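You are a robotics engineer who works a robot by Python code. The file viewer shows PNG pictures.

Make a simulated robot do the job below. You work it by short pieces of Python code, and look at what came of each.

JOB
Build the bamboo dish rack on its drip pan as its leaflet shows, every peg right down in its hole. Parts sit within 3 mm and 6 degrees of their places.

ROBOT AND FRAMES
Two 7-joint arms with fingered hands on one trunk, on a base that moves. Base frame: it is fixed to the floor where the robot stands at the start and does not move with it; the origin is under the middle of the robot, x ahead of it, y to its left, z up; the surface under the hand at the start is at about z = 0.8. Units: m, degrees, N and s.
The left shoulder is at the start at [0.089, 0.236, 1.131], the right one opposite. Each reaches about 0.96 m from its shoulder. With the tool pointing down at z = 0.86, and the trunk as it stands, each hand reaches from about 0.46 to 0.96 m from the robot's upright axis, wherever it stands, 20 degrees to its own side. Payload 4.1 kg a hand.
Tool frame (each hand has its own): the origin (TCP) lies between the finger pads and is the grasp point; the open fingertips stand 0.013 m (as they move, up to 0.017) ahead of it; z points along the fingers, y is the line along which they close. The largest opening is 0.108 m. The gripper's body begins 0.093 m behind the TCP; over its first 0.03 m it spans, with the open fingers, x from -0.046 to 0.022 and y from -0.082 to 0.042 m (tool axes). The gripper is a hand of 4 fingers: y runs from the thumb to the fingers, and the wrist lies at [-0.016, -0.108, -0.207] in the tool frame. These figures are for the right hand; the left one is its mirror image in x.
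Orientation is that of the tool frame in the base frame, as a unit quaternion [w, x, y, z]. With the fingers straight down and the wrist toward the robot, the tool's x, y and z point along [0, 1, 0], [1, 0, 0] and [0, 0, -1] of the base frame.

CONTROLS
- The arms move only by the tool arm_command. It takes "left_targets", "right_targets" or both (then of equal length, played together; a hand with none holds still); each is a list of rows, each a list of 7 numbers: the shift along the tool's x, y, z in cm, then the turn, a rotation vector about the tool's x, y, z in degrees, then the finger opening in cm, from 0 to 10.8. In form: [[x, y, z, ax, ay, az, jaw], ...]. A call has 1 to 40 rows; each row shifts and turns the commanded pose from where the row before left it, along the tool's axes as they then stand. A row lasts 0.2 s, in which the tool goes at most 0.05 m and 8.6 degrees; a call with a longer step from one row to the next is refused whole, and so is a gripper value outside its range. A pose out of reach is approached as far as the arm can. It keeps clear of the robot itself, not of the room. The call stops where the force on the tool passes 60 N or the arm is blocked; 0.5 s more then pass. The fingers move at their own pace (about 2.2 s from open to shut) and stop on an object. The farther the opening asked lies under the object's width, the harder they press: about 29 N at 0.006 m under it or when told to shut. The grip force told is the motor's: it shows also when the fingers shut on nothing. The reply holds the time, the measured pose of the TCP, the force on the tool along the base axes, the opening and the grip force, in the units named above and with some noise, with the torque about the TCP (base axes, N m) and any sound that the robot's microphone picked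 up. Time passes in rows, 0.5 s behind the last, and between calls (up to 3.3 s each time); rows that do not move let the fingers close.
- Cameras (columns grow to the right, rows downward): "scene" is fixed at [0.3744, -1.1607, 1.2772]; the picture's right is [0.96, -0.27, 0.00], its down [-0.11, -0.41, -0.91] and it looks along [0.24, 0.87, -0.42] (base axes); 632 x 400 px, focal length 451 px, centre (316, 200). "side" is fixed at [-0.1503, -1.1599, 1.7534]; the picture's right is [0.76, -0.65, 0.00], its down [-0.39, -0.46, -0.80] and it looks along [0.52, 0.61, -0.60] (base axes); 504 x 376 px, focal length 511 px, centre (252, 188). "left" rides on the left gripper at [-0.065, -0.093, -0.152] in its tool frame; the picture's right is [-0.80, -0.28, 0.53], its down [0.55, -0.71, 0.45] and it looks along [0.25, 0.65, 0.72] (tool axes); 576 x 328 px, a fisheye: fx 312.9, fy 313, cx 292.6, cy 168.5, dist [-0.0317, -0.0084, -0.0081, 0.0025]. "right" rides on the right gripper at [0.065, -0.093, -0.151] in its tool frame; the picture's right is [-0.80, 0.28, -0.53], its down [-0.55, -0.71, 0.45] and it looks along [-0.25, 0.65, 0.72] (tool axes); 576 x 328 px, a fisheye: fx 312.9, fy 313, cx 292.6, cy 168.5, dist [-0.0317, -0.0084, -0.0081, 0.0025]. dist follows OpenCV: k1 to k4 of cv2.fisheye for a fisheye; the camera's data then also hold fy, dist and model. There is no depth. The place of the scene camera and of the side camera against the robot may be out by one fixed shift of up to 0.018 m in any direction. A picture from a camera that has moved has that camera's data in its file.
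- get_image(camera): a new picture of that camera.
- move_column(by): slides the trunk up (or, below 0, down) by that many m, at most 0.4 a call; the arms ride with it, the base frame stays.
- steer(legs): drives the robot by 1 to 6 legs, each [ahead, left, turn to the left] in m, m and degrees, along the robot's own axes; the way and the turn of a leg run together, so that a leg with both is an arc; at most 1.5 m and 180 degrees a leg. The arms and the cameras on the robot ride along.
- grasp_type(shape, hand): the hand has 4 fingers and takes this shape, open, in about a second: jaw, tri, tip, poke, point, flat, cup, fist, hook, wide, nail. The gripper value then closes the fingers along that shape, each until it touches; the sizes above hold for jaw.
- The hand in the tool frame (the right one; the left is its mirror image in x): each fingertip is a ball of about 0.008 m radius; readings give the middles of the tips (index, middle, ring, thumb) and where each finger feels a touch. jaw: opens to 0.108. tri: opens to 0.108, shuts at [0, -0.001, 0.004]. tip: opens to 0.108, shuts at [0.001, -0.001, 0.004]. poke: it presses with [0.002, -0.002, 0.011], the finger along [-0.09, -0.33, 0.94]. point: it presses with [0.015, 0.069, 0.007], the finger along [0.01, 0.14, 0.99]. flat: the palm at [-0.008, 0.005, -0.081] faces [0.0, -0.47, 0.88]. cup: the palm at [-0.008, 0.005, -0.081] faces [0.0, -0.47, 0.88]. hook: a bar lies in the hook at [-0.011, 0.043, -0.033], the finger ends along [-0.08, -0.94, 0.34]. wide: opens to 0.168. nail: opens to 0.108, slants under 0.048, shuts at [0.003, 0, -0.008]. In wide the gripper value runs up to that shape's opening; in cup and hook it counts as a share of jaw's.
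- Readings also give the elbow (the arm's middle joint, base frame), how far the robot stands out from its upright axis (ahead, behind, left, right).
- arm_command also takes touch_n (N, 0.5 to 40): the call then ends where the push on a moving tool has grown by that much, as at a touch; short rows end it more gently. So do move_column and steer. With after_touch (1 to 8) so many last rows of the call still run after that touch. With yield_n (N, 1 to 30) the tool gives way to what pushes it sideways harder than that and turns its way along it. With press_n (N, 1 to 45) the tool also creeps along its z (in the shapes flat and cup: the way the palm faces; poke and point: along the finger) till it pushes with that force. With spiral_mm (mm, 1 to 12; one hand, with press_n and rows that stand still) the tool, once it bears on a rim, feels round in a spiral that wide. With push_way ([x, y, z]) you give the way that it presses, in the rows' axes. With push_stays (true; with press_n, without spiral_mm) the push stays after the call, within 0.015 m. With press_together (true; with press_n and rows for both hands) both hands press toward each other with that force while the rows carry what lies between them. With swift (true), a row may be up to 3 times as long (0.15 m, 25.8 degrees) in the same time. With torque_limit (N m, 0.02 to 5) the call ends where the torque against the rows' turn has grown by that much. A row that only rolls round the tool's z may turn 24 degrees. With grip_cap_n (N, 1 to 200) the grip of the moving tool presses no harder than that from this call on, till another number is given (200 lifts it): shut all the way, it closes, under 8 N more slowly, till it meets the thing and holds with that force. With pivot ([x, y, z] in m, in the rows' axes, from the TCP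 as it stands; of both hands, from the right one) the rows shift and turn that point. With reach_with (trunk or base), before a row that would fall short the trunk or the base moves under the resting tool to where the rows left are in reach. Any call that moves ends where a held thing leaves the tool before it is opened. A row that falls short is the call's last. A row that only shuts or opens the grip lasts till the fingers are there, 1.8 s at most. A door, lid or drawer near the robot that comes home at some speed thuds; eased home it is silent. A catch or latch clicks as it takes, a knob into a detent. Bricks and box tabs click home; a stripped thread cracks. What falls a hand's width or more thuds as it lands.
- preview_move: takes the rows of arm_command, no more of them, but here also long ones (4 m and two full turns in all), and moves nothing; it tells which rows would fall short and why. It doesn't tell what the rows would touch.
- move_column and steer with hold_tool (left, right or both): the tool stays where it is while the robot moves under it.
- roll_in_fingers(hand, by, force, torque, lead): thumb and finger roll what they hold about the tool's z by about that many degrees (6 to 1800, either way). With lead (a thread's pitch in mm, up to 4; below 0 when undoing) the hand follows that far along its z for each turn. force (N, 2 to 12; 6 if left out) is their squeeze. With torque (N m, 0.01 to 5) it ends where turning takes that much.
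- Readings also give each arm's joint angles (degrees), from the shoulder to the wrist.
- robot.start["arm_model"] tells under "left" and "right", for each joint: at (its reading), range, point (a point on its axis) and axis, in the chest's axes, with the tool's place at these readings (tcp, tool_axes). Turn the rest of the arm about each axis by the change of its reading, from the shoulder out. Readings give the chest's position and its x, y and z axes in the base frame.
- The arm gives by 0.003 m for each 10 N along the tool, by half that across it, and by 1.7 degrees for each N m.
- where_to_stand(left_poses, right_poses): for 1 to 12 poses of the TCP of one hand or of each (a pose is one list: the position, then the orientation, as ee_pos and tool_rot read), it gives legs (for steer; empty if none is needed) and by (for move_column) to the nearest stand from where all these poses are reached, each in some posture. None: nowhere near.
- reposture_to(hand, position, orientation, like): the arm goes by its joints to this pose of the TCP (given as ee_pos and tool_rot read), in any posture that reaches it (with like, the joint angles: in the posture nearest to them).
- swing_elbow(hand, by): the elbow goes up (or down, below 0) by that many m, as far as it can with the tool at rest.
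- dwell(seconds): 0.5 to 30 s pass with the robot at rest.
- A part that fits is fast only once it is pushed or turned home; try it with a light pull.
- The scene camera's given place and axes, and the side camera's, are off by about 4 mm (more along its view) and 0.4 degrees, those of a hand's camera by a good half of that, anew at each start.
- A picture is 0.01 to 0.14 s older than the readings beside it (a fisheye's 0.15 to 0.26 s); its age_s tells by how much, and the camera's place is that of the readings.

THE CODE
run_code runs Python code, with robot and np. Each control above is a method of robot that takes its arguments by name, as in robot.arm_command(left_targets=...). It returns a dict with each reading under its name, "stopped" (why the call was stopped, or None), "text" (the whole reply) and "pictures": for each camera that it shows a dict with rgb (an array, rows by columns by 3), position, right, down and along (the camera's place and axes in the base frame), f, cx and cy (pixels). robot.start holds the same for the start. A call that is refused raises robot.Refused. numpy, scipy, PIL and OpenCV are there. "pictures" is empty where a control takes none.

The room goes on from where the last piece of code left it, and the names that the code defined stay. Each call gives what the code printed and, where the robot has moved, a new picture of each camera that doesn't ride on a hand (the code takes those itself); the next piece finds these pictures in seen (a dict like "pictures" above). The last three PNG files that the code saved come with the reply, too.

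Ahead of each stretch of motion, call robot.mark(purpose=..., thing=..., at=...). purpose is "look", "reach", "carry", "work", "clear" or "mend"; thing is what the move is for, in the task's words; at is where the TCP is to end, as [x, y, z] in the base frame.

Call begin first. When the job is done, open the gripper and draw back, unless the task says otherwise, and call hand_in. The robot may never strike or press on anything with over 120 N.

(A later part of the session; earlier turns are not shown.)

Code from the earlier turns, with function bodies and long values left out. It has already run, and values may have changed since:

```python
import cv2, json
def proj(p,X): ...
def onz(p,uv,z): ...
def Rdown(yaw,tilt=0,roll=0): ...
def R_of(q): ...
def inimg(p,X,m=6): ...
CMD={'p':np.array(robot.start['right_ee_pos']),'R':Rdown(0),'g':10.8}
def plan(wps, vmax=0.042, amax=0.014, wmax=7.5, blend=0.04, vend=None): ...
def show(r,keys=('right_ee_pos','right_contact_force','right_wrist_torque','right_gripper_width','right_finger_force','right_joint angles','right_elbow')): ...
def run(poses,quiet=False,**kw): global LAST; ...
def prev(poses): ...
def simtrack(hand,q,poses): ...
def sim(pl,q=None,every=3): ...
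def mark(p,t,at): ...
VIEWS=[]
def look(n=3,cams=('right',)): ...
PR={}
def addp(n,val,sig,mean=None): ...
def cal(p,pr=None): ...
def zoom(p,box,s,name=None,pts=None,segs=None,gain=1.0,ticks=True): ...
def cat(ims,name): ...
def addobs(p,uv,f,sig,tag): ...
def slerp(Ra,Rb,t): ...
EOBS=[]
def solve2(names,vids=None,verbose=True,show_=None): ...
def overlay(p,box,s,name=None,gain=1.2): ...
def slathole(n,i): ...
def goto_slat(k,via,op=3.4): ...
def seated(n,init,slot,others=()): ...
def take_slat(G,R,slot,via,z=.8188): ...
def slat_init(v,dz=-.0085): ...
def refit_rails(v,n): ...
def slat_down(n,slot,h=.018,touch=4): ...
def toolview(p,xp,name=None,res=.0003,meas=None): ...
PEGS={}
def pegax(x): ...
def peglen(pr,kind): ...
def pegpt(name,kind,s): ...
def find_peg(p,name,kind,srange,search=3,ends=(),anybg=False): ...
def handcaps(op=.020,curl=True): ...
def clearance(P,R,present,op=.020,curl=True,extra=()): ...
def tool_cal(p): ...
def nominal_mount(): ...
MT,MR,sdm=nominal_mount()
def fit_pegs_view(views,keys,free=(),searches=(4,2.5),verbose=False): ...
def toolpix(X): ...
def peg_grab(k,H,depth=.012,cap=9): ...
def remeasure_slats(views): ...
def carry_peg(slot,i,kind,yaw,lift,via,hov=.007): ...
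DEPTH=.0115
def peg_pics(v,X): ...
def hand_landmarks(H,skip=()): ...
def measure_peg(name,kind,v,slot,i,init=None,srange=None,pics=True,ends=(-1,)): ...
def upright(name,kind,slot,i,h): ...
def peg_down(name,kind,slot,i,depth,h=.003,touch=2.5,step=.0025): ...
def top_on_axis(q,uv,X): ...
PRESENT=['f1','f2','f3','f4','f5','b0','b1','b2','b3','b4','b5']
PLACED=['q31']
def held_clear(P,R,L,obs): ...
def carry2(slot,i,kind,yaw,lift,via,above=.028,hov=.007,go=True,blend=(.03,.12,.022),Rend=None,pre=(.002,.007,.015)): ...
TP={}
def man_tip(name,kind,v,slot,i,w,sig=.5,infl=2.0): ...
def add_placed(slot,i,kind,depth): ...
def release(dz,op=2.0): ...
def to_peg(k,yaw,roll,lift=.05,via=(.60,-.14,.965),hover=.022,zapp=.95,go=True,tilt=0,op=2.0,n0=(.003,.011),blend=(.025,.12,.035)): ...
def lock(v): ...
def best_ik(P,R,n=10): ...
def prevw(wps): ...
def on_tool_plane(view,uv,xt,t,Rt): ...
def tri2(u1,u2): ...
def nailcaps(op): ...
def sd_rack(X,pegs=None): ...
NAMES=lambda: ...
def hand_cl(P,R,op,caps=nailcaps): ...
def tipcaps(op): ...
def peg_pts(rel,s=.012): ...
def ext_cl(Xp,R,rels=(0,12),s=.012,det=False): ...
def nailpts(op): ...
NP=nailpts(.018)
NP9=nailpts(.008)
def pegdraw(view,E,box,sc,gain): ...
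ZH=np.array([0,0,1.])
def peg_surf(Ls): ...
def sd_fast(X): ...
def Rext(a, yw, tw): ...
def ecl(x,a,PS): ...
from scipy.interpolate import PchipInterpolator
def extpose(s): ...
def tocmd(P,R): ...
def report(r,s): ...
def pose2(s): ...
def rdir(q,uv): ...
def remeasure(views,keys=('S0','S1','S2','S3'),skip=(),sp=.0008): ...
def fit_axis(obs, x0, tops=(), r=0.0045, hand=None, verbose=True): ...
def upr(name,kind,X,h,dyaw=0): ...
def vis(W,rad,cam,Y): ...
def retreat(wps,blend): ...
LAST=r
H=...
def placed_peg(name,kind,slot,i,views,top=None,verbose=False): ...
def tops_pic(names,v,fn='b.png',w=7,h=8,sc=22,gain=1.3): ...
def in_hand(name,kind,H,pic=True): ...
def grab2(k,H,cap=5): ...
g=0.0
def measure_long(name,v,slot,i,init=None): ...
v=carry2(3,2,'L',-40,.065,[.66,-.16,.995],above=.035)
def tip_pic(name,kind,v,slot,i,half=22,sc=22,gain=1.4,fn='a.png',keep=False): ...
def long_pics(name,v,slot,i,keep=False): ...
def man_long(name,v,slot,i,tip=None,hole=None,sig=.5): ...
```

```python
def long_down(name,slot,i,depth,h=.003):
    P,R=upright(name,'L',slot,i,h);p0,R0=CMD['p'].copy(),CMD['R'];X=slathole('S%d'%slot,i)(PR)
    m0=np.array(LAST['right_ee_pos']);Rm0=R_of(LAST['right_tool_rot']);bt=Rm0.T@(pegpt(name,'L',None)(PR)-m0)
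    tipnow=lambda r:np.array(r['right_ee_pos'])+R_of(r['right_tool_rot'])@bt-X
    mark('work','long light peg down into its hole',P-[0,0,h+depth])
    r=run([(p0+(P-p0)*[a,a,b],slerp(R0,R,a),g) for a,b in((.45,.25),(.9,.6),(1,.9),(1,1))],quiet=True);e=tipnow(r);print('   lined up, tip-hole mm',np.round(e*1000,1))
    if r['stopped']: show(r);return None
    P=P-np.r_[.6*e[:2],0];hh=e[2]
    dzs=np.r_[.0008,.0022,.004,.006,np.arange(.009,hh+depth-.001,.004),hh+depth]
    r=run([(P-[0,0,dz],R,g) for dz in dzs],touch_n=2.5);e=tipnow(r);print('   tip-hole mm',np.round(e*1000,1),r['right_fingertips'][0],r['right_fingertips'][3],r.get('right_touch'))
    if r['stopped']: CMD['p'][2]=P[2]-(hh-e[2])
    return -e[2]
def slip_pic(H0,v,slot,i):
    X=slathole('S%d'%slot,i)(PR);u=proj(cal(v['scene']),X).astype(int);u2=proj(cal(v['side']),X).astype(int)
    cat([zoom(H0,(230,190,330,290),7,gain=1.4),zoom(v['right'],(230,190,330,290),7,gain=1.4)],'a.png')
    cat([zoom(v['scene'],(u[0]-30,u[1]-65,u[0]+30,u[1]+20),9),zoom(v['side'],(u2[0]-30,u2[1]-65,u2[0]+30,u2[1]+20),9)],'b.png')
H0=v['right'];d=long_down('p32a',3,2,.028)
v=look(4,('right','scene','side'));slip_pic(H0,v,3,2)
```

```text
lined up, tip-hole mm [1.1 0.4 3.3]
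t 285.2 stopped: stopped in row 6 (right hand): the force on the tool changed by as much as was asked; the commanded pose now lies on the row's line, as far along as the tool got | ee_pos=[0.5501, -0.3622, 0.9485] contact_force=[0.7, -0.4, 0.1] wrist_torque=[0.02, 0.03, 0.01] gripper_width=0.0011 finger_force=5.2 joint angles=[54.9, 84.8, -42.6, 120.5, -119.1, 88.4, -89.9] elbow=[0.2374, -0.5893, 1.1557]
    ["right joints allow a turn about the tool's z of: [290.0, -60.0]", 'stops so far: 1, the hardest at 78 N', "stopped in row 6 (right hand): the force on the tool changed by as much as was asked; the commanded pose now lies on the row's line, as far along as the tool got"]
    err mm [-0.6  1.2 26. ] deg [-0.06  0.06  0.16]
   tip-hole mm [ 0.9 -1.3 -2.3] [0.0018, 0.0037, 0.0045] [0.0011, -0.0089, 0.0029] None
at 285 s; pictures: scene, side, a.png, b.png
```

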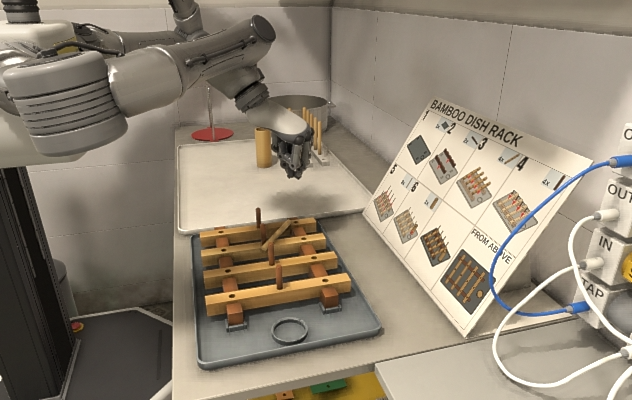

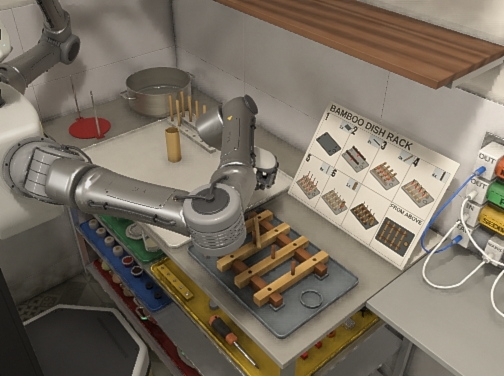

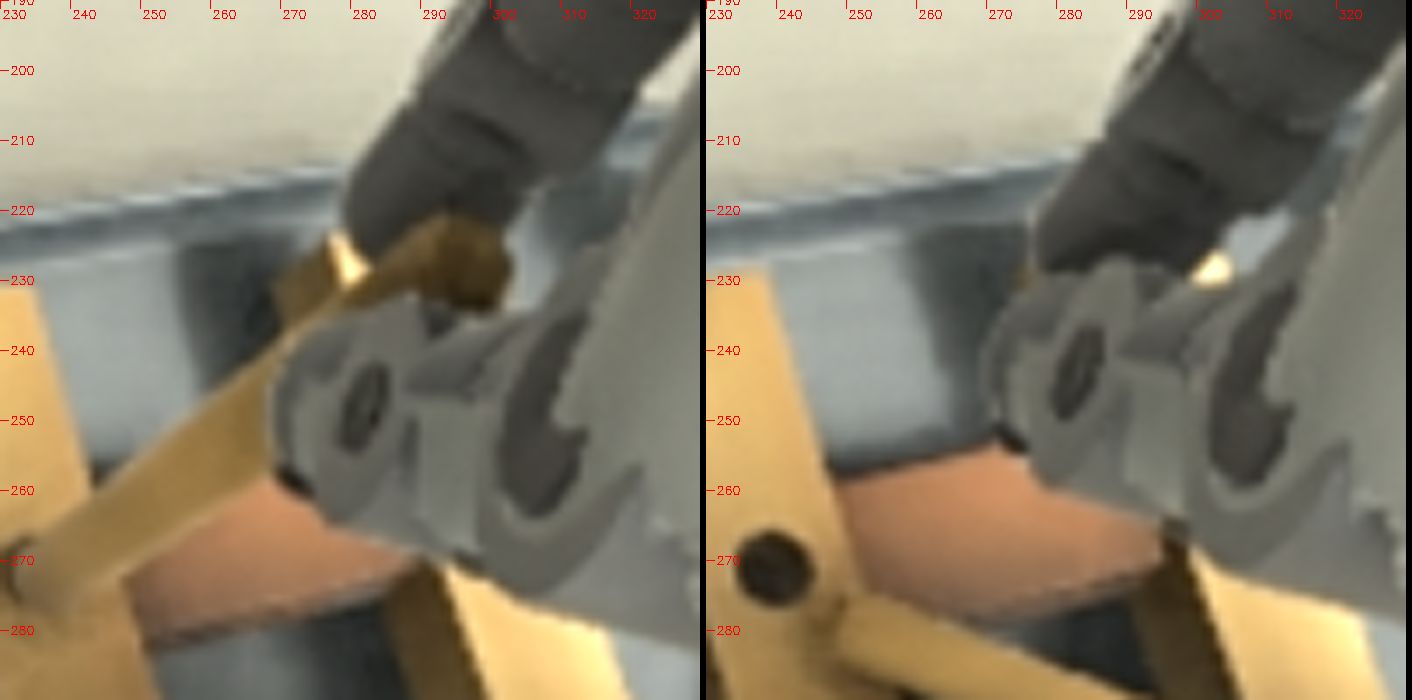

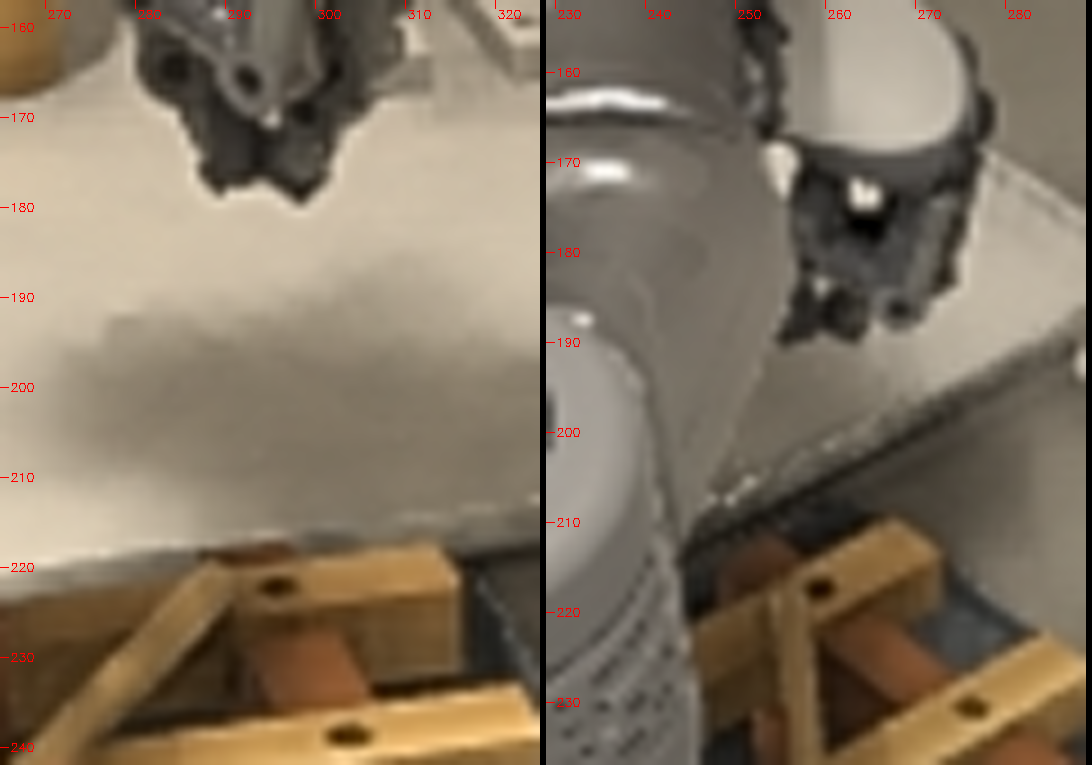

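```python
print(LAST['text'][-400:])
CMD['p']=np.array(LAST['right_ee_pos'])-[-.0006,.0012,0]
v=look(8,('right','scene','side'));H=v['right'];print(hand_landmarks(H));solve2([],[H['id']],True)
overlay(H,(150,200,450,328),5,'a.png',gain=1.4)
cat([overlay(v['scene'],(245,205,315,265),14,gain=1.3),overlay(v['side'],(230,200,290,260),14,gain=1.5)],'b.png')
```

```text
bot x, y, heading: [0.0015, -0.0024, 0.0]
stands out: [0.589, 0.289, 0.544, 0.662]
chest position: [0.0031, -0.0011, 1.116]
chest axes: [[1.0, 0.0, -0.0035], [0.0, 1.0, 0.0005], [0.0035, -0.0005, 1.0]]
stops so far: 1, the hardest at 78 N
stopped in row 6 (right hand): the force on the tool changed by as much as was asked; the commanded pose now lies on the row's line, as far along as the tool got
1
chi2 0.2 n 2
   v189 [-0.0016 -0.0002 -0.0002 -0.0025  0.0397 -0.0142] +- [0.0005 0.0006 0.001  0.0758 0.0761 0.0794]
at 285 s; pictures: a.png, b.png
```

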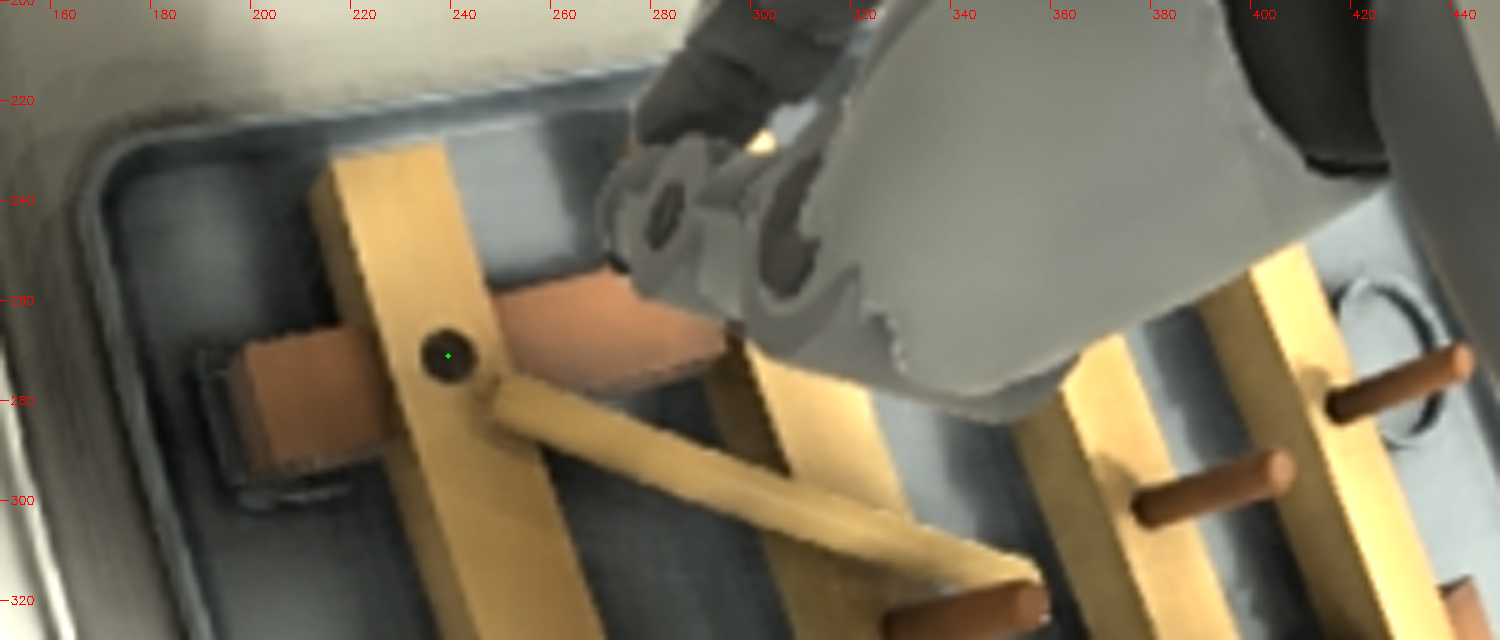

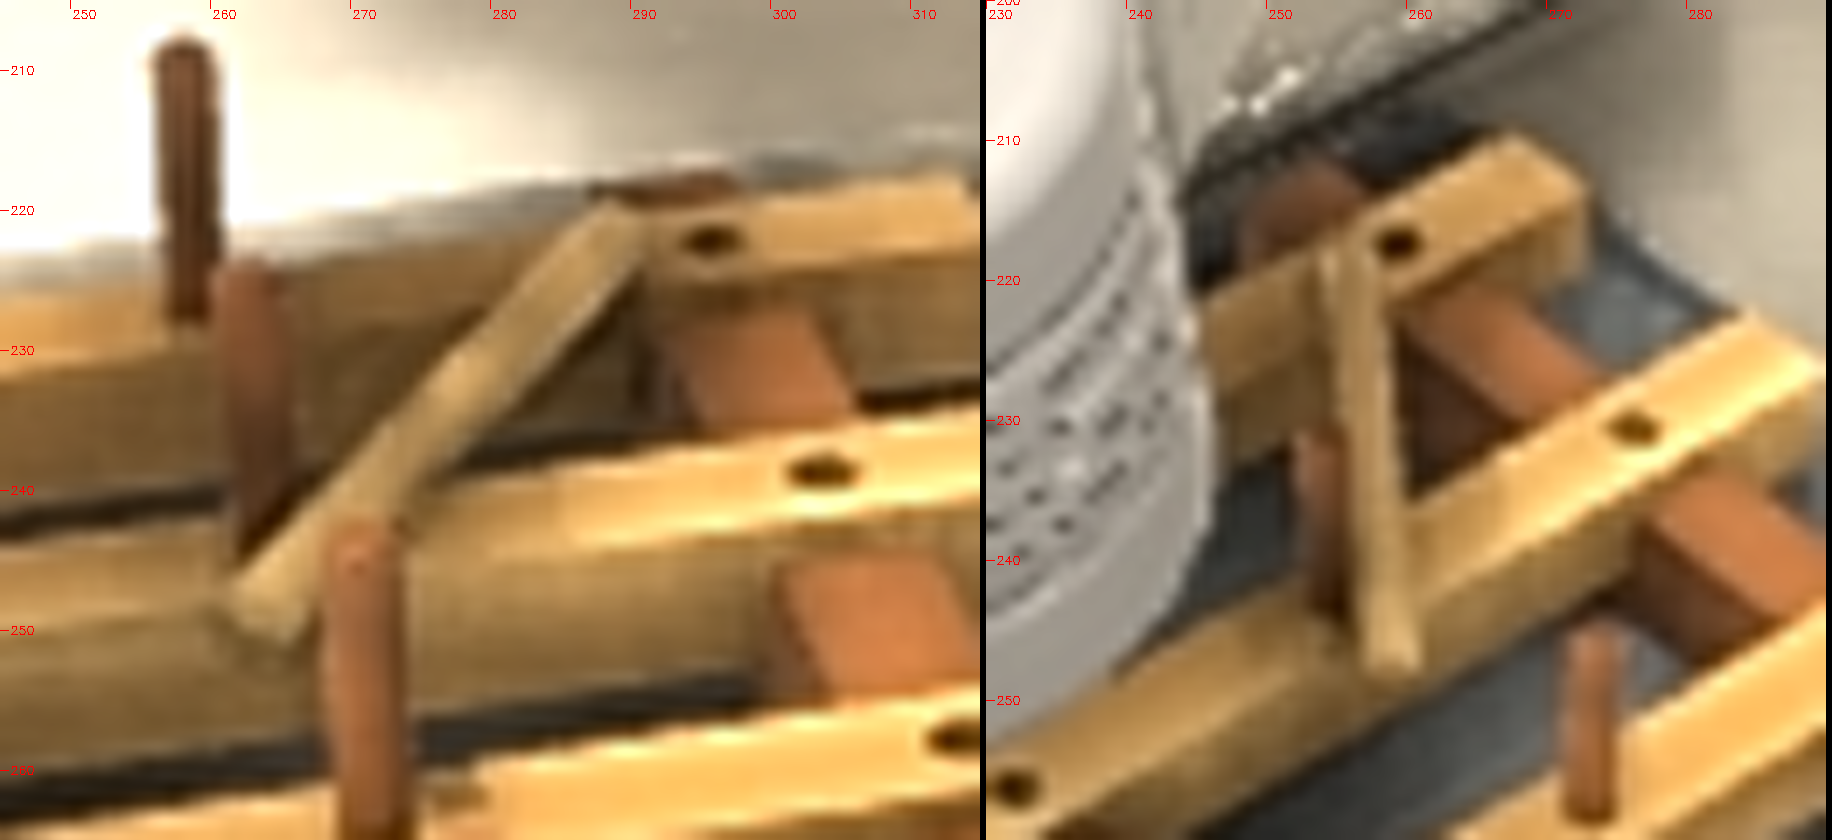

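```python
q=cal(H)
est=[(onz(q,(249.3,280),.8475),onz(q,(357,316),.8475)),(onz(cal(v['scene']),(289.5,221.2),.8475),onz(cal(v['scene']),(263.7,248.7),.8475)),(onz(cal(v['side']),(255.7,218.2),.8475),onz(cal(v['side']),(259,247.3),.8475))]
for a_,b_ in est: print(np.round(a_,4),np.round(b_,4),round(np.linalg.norm(a_-b_),4),round(np.degrees(np.arctan2(*(a_-b_)[:2])),1))
EA=np.average([e[0] for e in est],axis=0,weights=[2,1,1]);EB=np.average([e[1] for e in est],axis=0,weights=[2,1,1]);u=(EA-EB)/np.linalg.norm(EA-EB);EA=(EA+EB)/2+u*.0575;yawp=-np.degrees(np.arctan2(u[0],u[1]));print(EA,yawp)
NPEG=np.array([.0016,-.0002,-.0032])
for s in(.011,.014,.018):
    for tilt in(0,-4,-8):
        R=Rdown(yawp,tilt,-5);P=EA-u*s-R@NPEG;D=sd_rack(NP[:,:3]@R.T+P)-NP[:,3];print(s,tilt,{n:round(d*1000,1) for n,d in zip(NAMES(),D.min(1)) if d<.02})
Rn=Rdown(yawp,-6,-5);X=slathole('S0',2)(PR);Ls=.102
for tot in(-45,-55,-65):
    R=Rext(90,tot-yawp,0);P=X+[0,0,Ls+.004]-R@NPEG;W=NP9[:,:3]@R.T+P
    o=[round(vis(W,NP9[:,3]+.003,cal(v[c])['position'],X+[0,0,z])*1000,1) for c in('side','scene') for z in(0,.01,.03)]
    D=sd_rack(NP[:,:3]@R.T+P-[0,0,.034])-NP[:,3]
    cam=P+R@MT;Rc=R@MR.T;qq=dict(q);qq.update(position=cam,right=Rc[:,0],down=Rc[:,1],along=Rc[:,2])
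    print(tot,o,'bottom clearance',round(D.min()*1000,1),NAMES()[D.min(1).argmin()],'hole in hand view',np.round(proj(qq,X)),'wrist',np.round(P+R@[-.016,-.108,-.207],3))
```

```text
[ 0.5389 -0.3654  0.8475] [ 0.4715 -0.4604  0.8475] 0.1165 35.4
[ 0.536  -0.3616  0.8475] [ 0.468  -0.4532  0.8475] 0.1141 36.6
[ 0.536  -0.3609  0.8475] [ 0.4685 -0.4529  0.8475] 0.1141 36.3
[ 0.5374 -0.3634  0.8475] -35.885949934842166
0.011 0 {'S3': np.float64(0.7), 'R1s': np.float64(6.8), 'q31': np.float64(10.5)}
0.011 -4 {'S3': np.float64(-0.7), 'R1s': np.float64(7.8), 'q31': np.float64(9.9)}
0.011 -8 {'S3': np.float64(-2.0), 'R1s': np.float64(8.9), 'q31': np.float64(9.5)}
0.014 0 {'S3': np.float64(0.7), 'R1s': np.float64(6.8), 'q31': np.float64(7.7)}
0.014 -4 {'S3': np.float64(-0.7), 'R1s': np.float64(7.8), 'q31': np.float64(7.1)}
0.014 -8 {'S3': np.float64(-2.0), 'R1s': np.float64(8.9), 'q31': np.float64(6.6)}
0.018 0 {'S3': np.float64(0.7), 'R1s': np.float64(6.8), 'q31': np.float64(4.2)}
0.018 -4 {'S3': np.float64(-0.7), 'R1s': np.float64(7.8), 'q31': np.float64(3.4)}
0.018 -8 {'S3': np.float64(-2.0), 'R1s': np.float64(8.9), 'q31': np.float64(2.8)}
-45 [np.float64(-6.7), np.float64(-5.9), np.float64(-6.0), np.float64(10.5), np.float64(5.9), np.float64(-4.0)] bottom clearance 23.8 q01 hole in hand view [394. 297.] wrist [ 0.322 -0.616  0.948]
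-55 [np.float64(-7.3), np.float64(-7.3), np.float64(-6.6), np.float64(20.7), np.float64(14.8), np.float64(2.7)] bottom clearance 17.2 q01 hole in hand view [394. 297.] wrist [ 0.317 -0.576  0.948]
-65 [np.float64(-5.5), np.float64(-5.5), np.float64(-5.1), np.float64(27.2), np.float64(20.8), np.float64(9.1)] bottom clearance 8.1 q01 hole in hand view [394. 297.] wrist [ 0.32  -0.536  0.948]
at 285 s; pictures: none, as the robot has not moved
```

```python
r=robot.dwell(seconds=1.5);LAST=r
v=look(8,('right','scene','side'));H=v['right'];print(hand_landmarks(H));solve2([],[H['id']],True)
overlay(H,(150,200,450,328),5,'a.png',gain=1.4)
cat([overlay(v['scene'],(245,205,315,265),14,gain=1.3),overlay(v['side'],(230,200,290,260),14,gain=1.5)],'b.png')
```

```text
1
chi2 0.1 n 2
   v192 [-0.0014  0.0001 -0.0003  0.0044  0.0346 -0.0111] +- [0.0005 0.0006 0.001  0.0758 0.0761 0.0794]
at 287 s; pictures: scene, side, a.png, b.png
```

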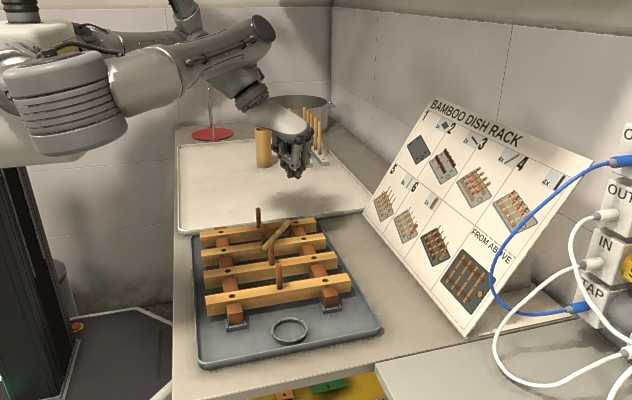

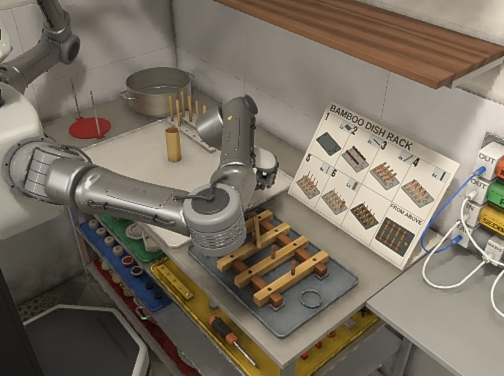

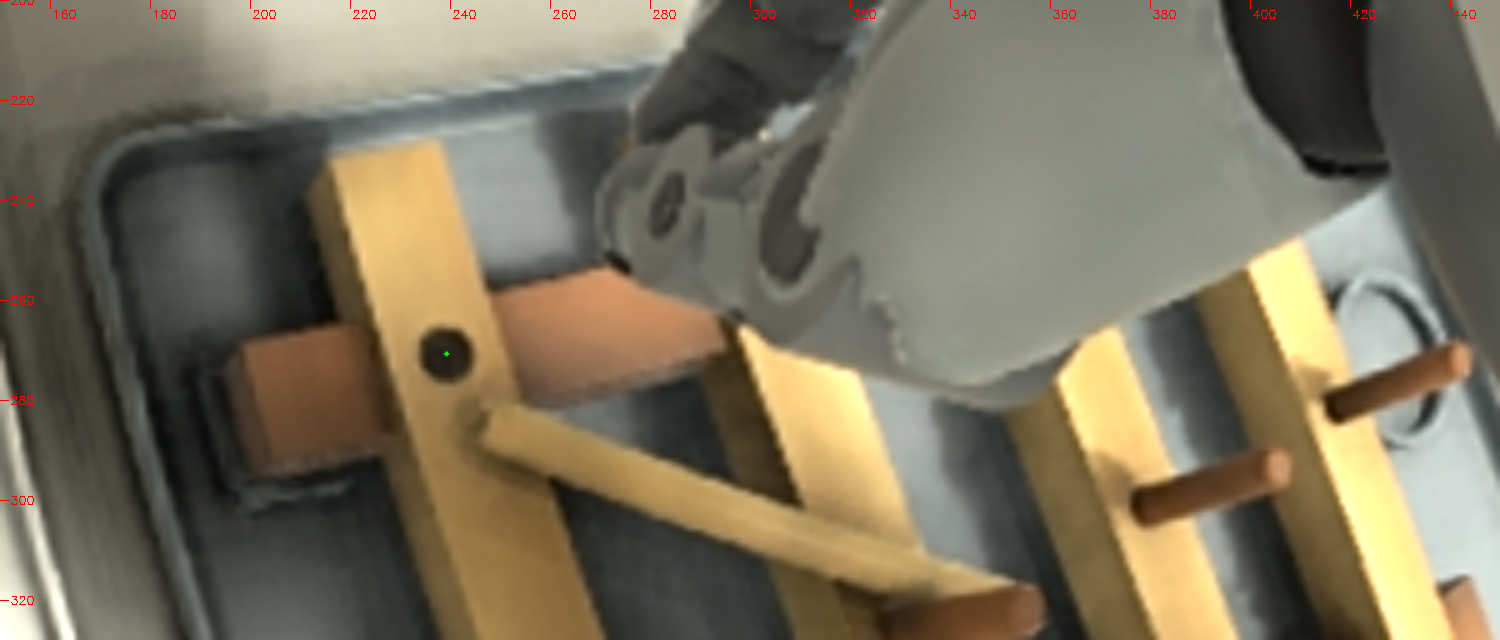

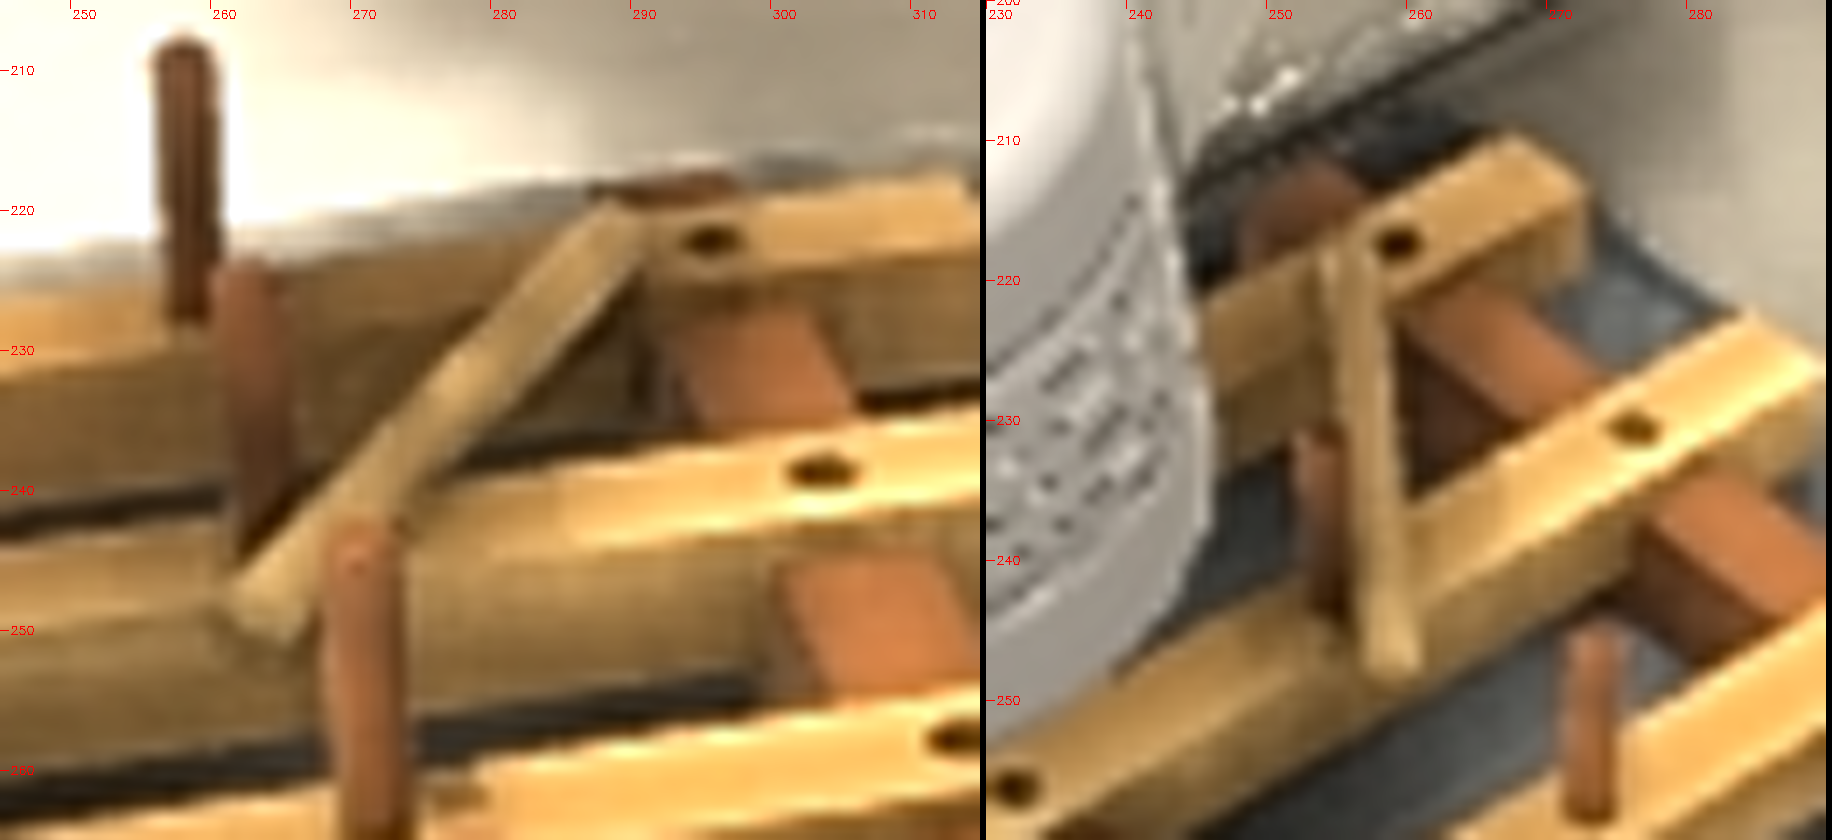

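```python
q=cal(H);a_,b_=onz(q,(247.5,284.7),.8475),onz(q,(330,314.3),.8475);print(np.round(a_,4),np.round(b_,4),round(np.degrees(np.arctan2(*(a_-b_)[:2])),1))
EA=np.array([.5357,-.3612,.8475]);yawp=-36.2;u=np.array([np.sin(np.radians(-yawp)),np.cos(np.radians(-yawp)),0])
Rn=Rdown(yawp,-5,-5);Ls=.1025;c=EA-u*(.115-Ls);Pn=c-Rn@NPEG;t,Rt=tool_cal(H);off=t-CMD['p'];print(np.round(off*1000,1),np.round(Pn,4))
D=sd_rack(NP[:,:3]@Rn.T+Pn)-NP[:,3];print({n:round(d*1000,1) for n,d in zip(NAMES(),D.min(1)) if d<.02})
mark('mend','dropped long peg',Pn)
r=robot.grasp_type(shape='nail',hand='right');LAST=r;CMD['g']=1.8
hv=Pn+[0,0,.016]-off*[1,1,0]
pl=plan([(hv+[0,0,.055],Rn,1.8),(hv,Rn,1.8)],blend=.02,vmax=.012,amax=.006);print(len(pl),[round(p[0][2],3) for p in pl])
o=prev(pl+[(Pn,Rn,1.8)])
r=run(pl+[pl[-1]]*3);print(r['right_fingertips'])
v=look(6,('right','scene','side'));H=v['right'];print(hand_landmarks(H));fit_pegs_view([H],[k for k in PLACED if inimg(cal(H),PR[k][:3],9)],verbose=True);t,Rt=tool_cal(H)
print('pinch',np.round(t+Rt@NPEG,4),'wanted',np.round(c,4))
overlay(H,(150,130,400,328),5,'a.png',gain=1.4)
cat([overlay(v['scene'],(245,180,325,260),11,gain=1.3),overlay(v['side'],(220,180,300,260),11,gain=1.5)],'b.png')
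```

```text
[ 0.5348 -0.3626  0.8475] [ 0.4843 -0.4314  0.8475] 36.3
[-1.2  1.7 -1.5] [ 0.5276 -0.3731  0.8445]
{'S3': np.float64(-1.0), 'R1s': np.float64(8.1), 'q31': np.float64(8.8)}
10 [np.float64(0.945), np.float64(0.938), np.float64(0.929), np.float64(0.919), np.float64(0.908), np.float64(0.897), np.float64(0.885), np.float64(0.874), np.float64(0.864), np.float64(0.86)]
11 rows: every row is in reach
right fingertips at the last pose, as now bent (base frame): [[0.576, -0.407, 0.846], [0.516, -0.371, 0.895], [0.503, -0.381, 0.905], [0.473, -0.342, 0.837]]
t 290.4 stopped: None | ee_pos=[0.5276, -0.3729, 0.8597] contact_force=[0.2, 0.6, 0.0] wrist_torque=[0.0, 0.01, -0.04] gripper_width=0.0179 finger_force=0.1 joint angles=[51.4, 79.2, -51.5, 125.1, -134.7, 94.0, -90.1] elbow=[0.2591, -0.578, 1.1162]
    ["right joints allow a turn about the tool's z of: [280.0, -60.0]", 'stops so far: 1, the hardest at 78 N']
    err mm [-1.2  1.8 -0.8] deg [0.06 0.04 0.34]
[[0.0016, 0.0168, -0.0065], [-0.0096, -0.0042, -0.0507], [-0.0277, -0.0083, -0.0604], [0.0009, -0.0182, -0.0086]]
1
chi2 57.5 n 41
   v195 [ 0.0002  0.0006  0.0004 -0.019   0.0143  0.0554] +- [0.0003 0.0003 0.0005 0.0664 0.0726 0.0655]
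chi2 59.5 n 42
   v195 [ 0.0001  0.0005  0.0004  0.0042 -0.0015  0.0353] +- [0.0003 0.0003 0.0005 0.0648 0.0722 0.0652]
pinch [ 0.5285 -0.3716  0.8623] wanted [ 0.5283 -0.3713  0.8475]
at 290 s; pictures: scene, side, a.png, b.png
```

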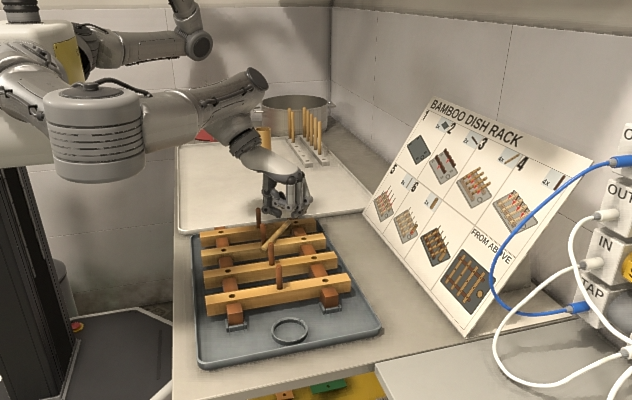

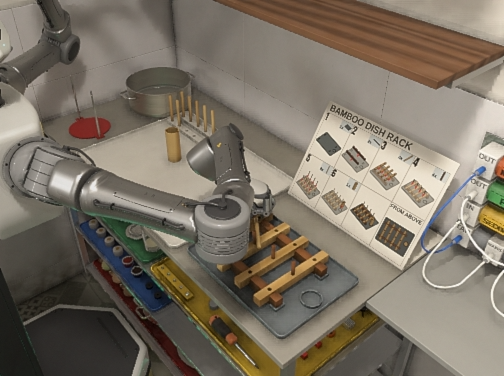

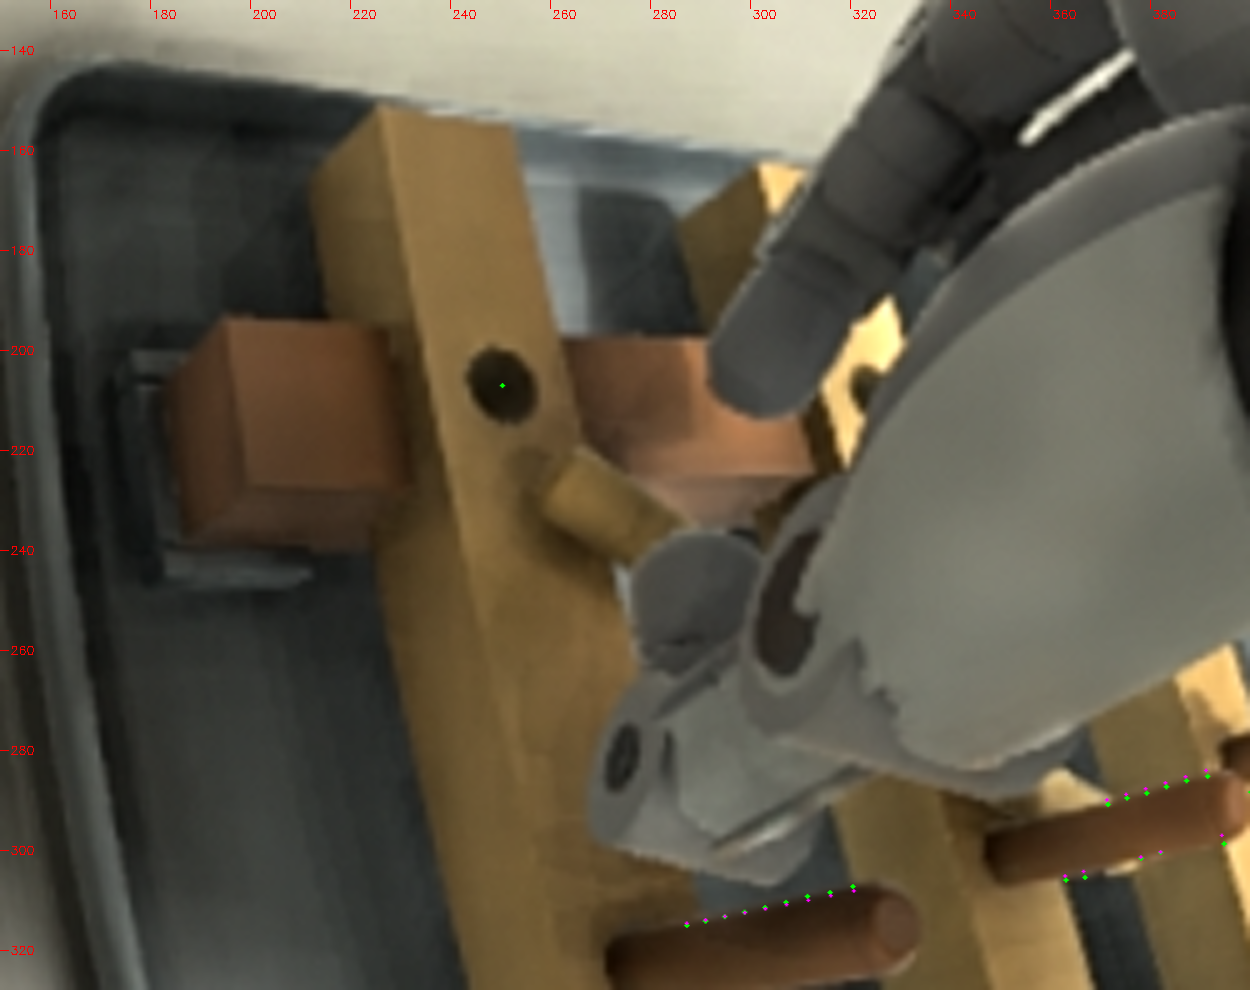

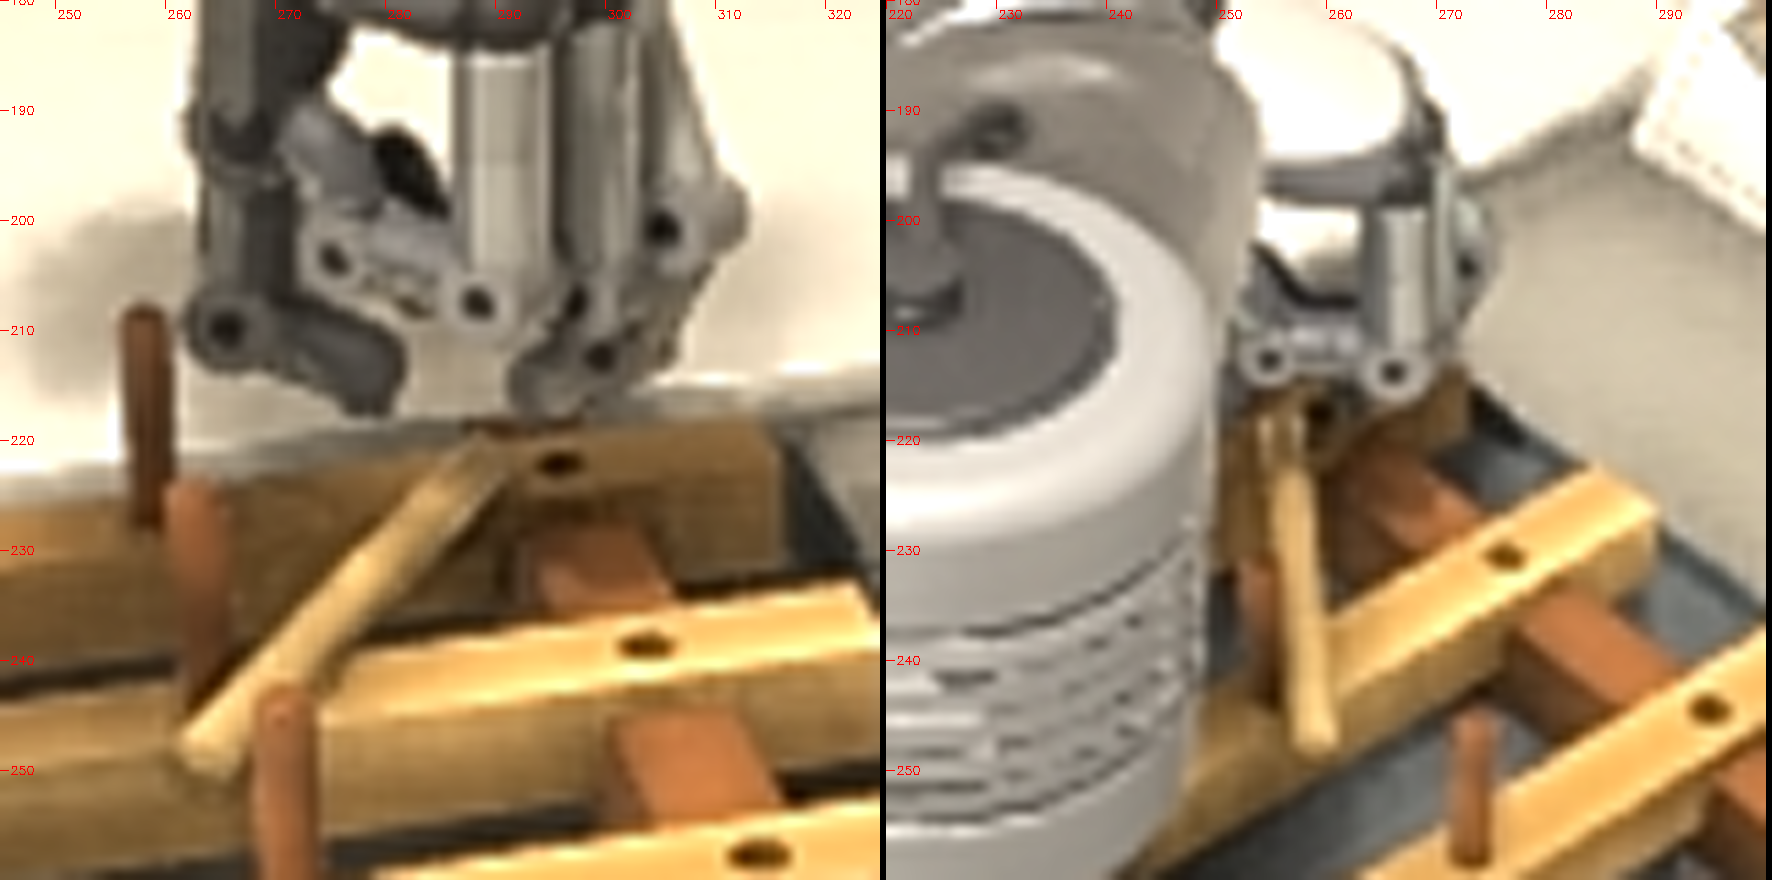

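```python
print(np.round(onz(cal(H),(261.5,226.5),.8475),4))
p0=CMD['p'].copy()+[.0003,-.0002,0];R=CMD['R'];mark('mend','dropped long peg',p0-[0,0,.015])
r=run([(p0-[0,0,dz],R,1.8) for dz in(.003,.007,.010,.012,.013,.014,.0148,.0156,.0164,.0172,.018)],touch_n=1.3);print(r['right_fingertips'],r.get('right_touch'))
if r['stopped']: CMD['p'][2]=r['right_ee_pos'][2]
r=run([(CMD['p'].copy(),R,0.0)],grip_cap_n=7);print(r['right_fingertips'],r.get('right_touch'))
Rn=CMD['R'];Ls=.1025;X=slathole('S0',2)(PR);c0=CMD['p']+Rn@NPEG;n_=np.cross(u,ZH);TOT=-55
K3=np.array([np.r_[0,c0,0],np.r_[0,c0+[0,0,.004],0],np.r_[0,c0+[0,0,.014]+n_*.003,0],np.r_[3,c0+[0,0,.035]+n_*.008,0],np.r_[12,c0+[0,0,.065]+n_*.014,-1],[27,.553,-.40,.945,-3],[45,.562,-.44,.975,-7],[63,.562,-.49,.99,-12],[78,.556,-.535,.985,-16],[88,.550,-.564,.972,TOT-yawp],np.r_[90,X+[0,0,Ls+.016],TOT-yawp],np.r_[90,X+[0,0,Ls+.008],TOT-yawp]])
KI3=PchipInterpolator(np.arange(len(K3)),K3)
def pose3(s):
    k=KI3(s);R=Rext(k[0],k[4],0);return k[1:4]-R@NPEG,R
ss=np.r_[1,1.6,2.1,2.6,3.1,3.6,4,np.arange(4.34,9.01,.333),9.4,9.8,10.2,10.6,11]
pl=[pose3(s)+(0.0,) for s in ss];ut=Rn.T@u
print([round((sd_rack((NPEG+np.outer(np.linspace(-Ls,.012,30),ut))@R.T+P)).min()*1000-4.5) for P,R,_ in pl])
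print([round((sd_rack(NP9[:,:3]@R.T+P)-NP9[:,3]).min()*1000) for P,R,_ in pl])
o=prev(pl+[(pl[-1][0]-[0,0,.04],pl[-1][1],0.0)]);sim(pl)
```

```text
[ 0.535  -0.3626  0.8475]
t 293.3 stopped: stopped in row 11 (right hand): the force on the tool changed by as much as was asked; the commanded pose now lies on the row's line, as far along as the tool got | ee_pos=[0.5285, -0.3723, 0.8436] contact_force=[0.5, 0.7, -0.3] wrist_torque=[0.0, -0.02, 0.03] gripper_width=0.0179 finger_force=0.1 joint angles=[50.1, 78.3, -52.5, 124.7, -136.7, 93.0, -89.3] elbow=[0.2561, -0.5803, 1.1054]
    ["right joints allow a turn about the tool's z of: [280.0, -60.0]", 'stops so far: 1, the hardest at 78 N', "stopped in row 11 (right hand): the force on the tool changed by as much as was asked; the commanded pose now lies on the row's line, as far along as the tool got"]
    err mm [-0.6  2.6  1.1] deg [0.06 0.04 0.34]
[[0.0016, 0.0168, -0.0065], [-0.0096, -0.0042, -0.0507], [-0.0277, -0.0083, -0.0604], [0.001, -0.0172, -0.0096]] [None, None, None, [0.0057, -0.0119, 0.0002]]
t 294.6 stopped: None | ee_pos=[0.5284, -0.3722, 0.8441] contact_force=[0.4, -0.3, 1.2] wrist_torque=[0.05, -0.02, 0.0] gripper_width=0.0029 finger_force=6.6 joint angles=[50.1, 78.3, -52.5, 124.7, -136.7, 93.1, -89.3] elbow=[0.2561, -0.5803, 1.1054]
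    ["right joints allow a turn about the tool's z of: [280.0, -60.0]", 'stops so far: 1, the hardest at 78 N']
    err mm [-0.7  2.7  0.5] deg [0.06 0.04 0.34]
[[0.0029, 0.0088, -0.0063], [-0.0091, -0.0044, -0.0557], [-0.0272, -0.0067, -0.064], [0.0028, -0.0104, -0.0092]] [[0.0005, 0.0041, -0.0035], None, None, [-0.0004, -0.0053, -0.0015]]
[3, 4, 6, 8, 11, 13, 18, 24, 31, 31, 31, 33, 35, 38, 43, 50, 50, 46, 39, 33, 27, 22, 18, 13, 10, 6, 3]
[3, 8, 12, 14, 19, 28, 39, 50, 62, 74, 87, 95, 100, 105, 104, 102, 100, 90, 81, 73, 65, 59, 55, 52, 49, 46, 43]
28 rows: every row is in reach
right fingertips at the last pose, as now bent (base frame): [[0.549, -0.579, 0.915], [0.5, -0.593, 0.907], [0.489, -0.594, 0.89], [0.537, -0.563, 0.914]]
    [ 0.532 -0.377  0.859] [  51.   79.  -52.  123. -135.   93.  -91.] [ 0.256 -0.581  1.114]
    [ 0.538 -0.381  0.896] [  50.   85.  -47.  124. -130.   86.  -89.] [ 0.228 -0.593  1.14 ]
    [ 0.549 -0.393  0.931] [  45.   94.  -42.  124. -125.   69.  -83.] [ 0.178 -0.606  1.174]
    [ 0.561 -0.425  0.963] [  37.  105.  -40.  121. -125.   45.  -70.] [ 0.121 -0.606  1.222]
    [ 0.563 -0.473  0.984] [  31.  114.  -44.  121. -147.   26.  -34.] [ 0.087 -0.594  1.263]
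    [ 0.561 -0.521  0.985] [  35.  115.  -59.  126. -196.   31.   21.] [ 0.081 -0.596  1.261]
    [ 0.554 -0.556  0.974] [  32.  112.  -67.  125. -219.   44.   46.] [ 0.09  -0.603  1.24 ]
    [ 0.551 -0.57   0.961] [  30.  109.  -70.  123. -227.   49.   54.] [ 0.098 -0.608  1.224]
    [ 0.551 -0.57   0.952] [  29.  108.  -70.  122. -228.   50.   54.] [ 0.101 -0.609  1.216]
at 295 s; pictures: scene, side
```

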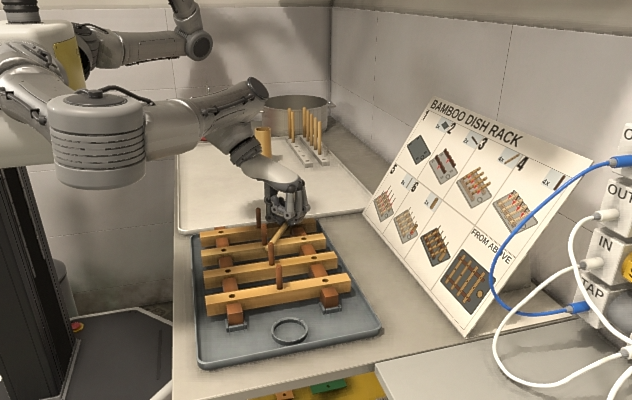

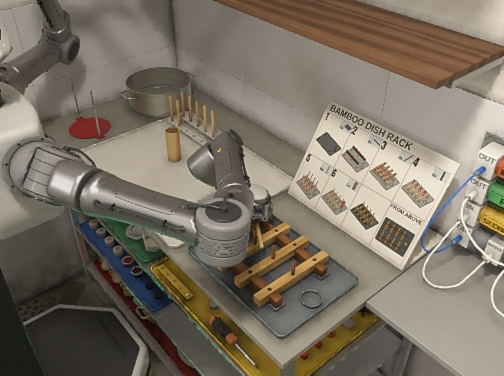

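```python
def mk(mid):
    global KI3
    K=K3.copy();K[4:9,4]=np.array([.2,.6,1,1,.3])*mid+np.array([0,0,0,0,-7]);K[9,4]=.2*K[8,4]+.8*K3[9,4];KI3=PchipInterpolator(np.arange(len(K)),K)
    return [pose3(s)+(0.0,) for s in np.r_[1,1.6,2.1,2.6,3.1,3.6,4,np.arange(4.34,8.01,.333),np.arange(8.25,9.01,.25),9.4,9.8,10.2,10.6,11]]
for mid in(0,6,12):
    pl=mk(mid);o=simtrack('right',LAST['right_joint angles'],pl);print(mid,[tuple(int(x) for x in q_[4:]) for q_,_ in o[8::2]],np.round(o[-1][0]))
v=look(4,('right','scene','side'));overlay(v['right'],(200,150,450,328),5,'a.png',gain=1.4)
```

```text
0 [(-124, 66, -85), (-121, 47, -81), (-119, 25, -75), (-126, 6, -61), (-173, 4, -16), (-190, 7, -1), (-193, 10, -1), (-194, 12, -2), (-196, 13, -2), (-197, 13, -3)] [ 150.  145. -161.  113. -197.   13.   -3.]
6 [(-123, 63, -88), (-117, 41, -88), (-103, 17, -96), (-165, 11, -19), (-175, -3, -16), (-170, 0, -23), (-171, 4, -24), (-173, 7, -26), (-174, 8, -27), (-175, 7, -27)] [ 151.  148. -158.  108. -176.    8.  -28.]
12 [(-122, 59, -91), (-111, 36, -96), (-70, 9, -135), (-21, 8, -191), (-18, 14, -194), (-18, 4, -193), (-20, 0, -194), (-21, -3, -195), (-23, -4, -196), (-23, -4, -197)] [ 159.  165. -168.  104.  -24.   -4. -197.]
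at 295 s; pictures: a.png
```

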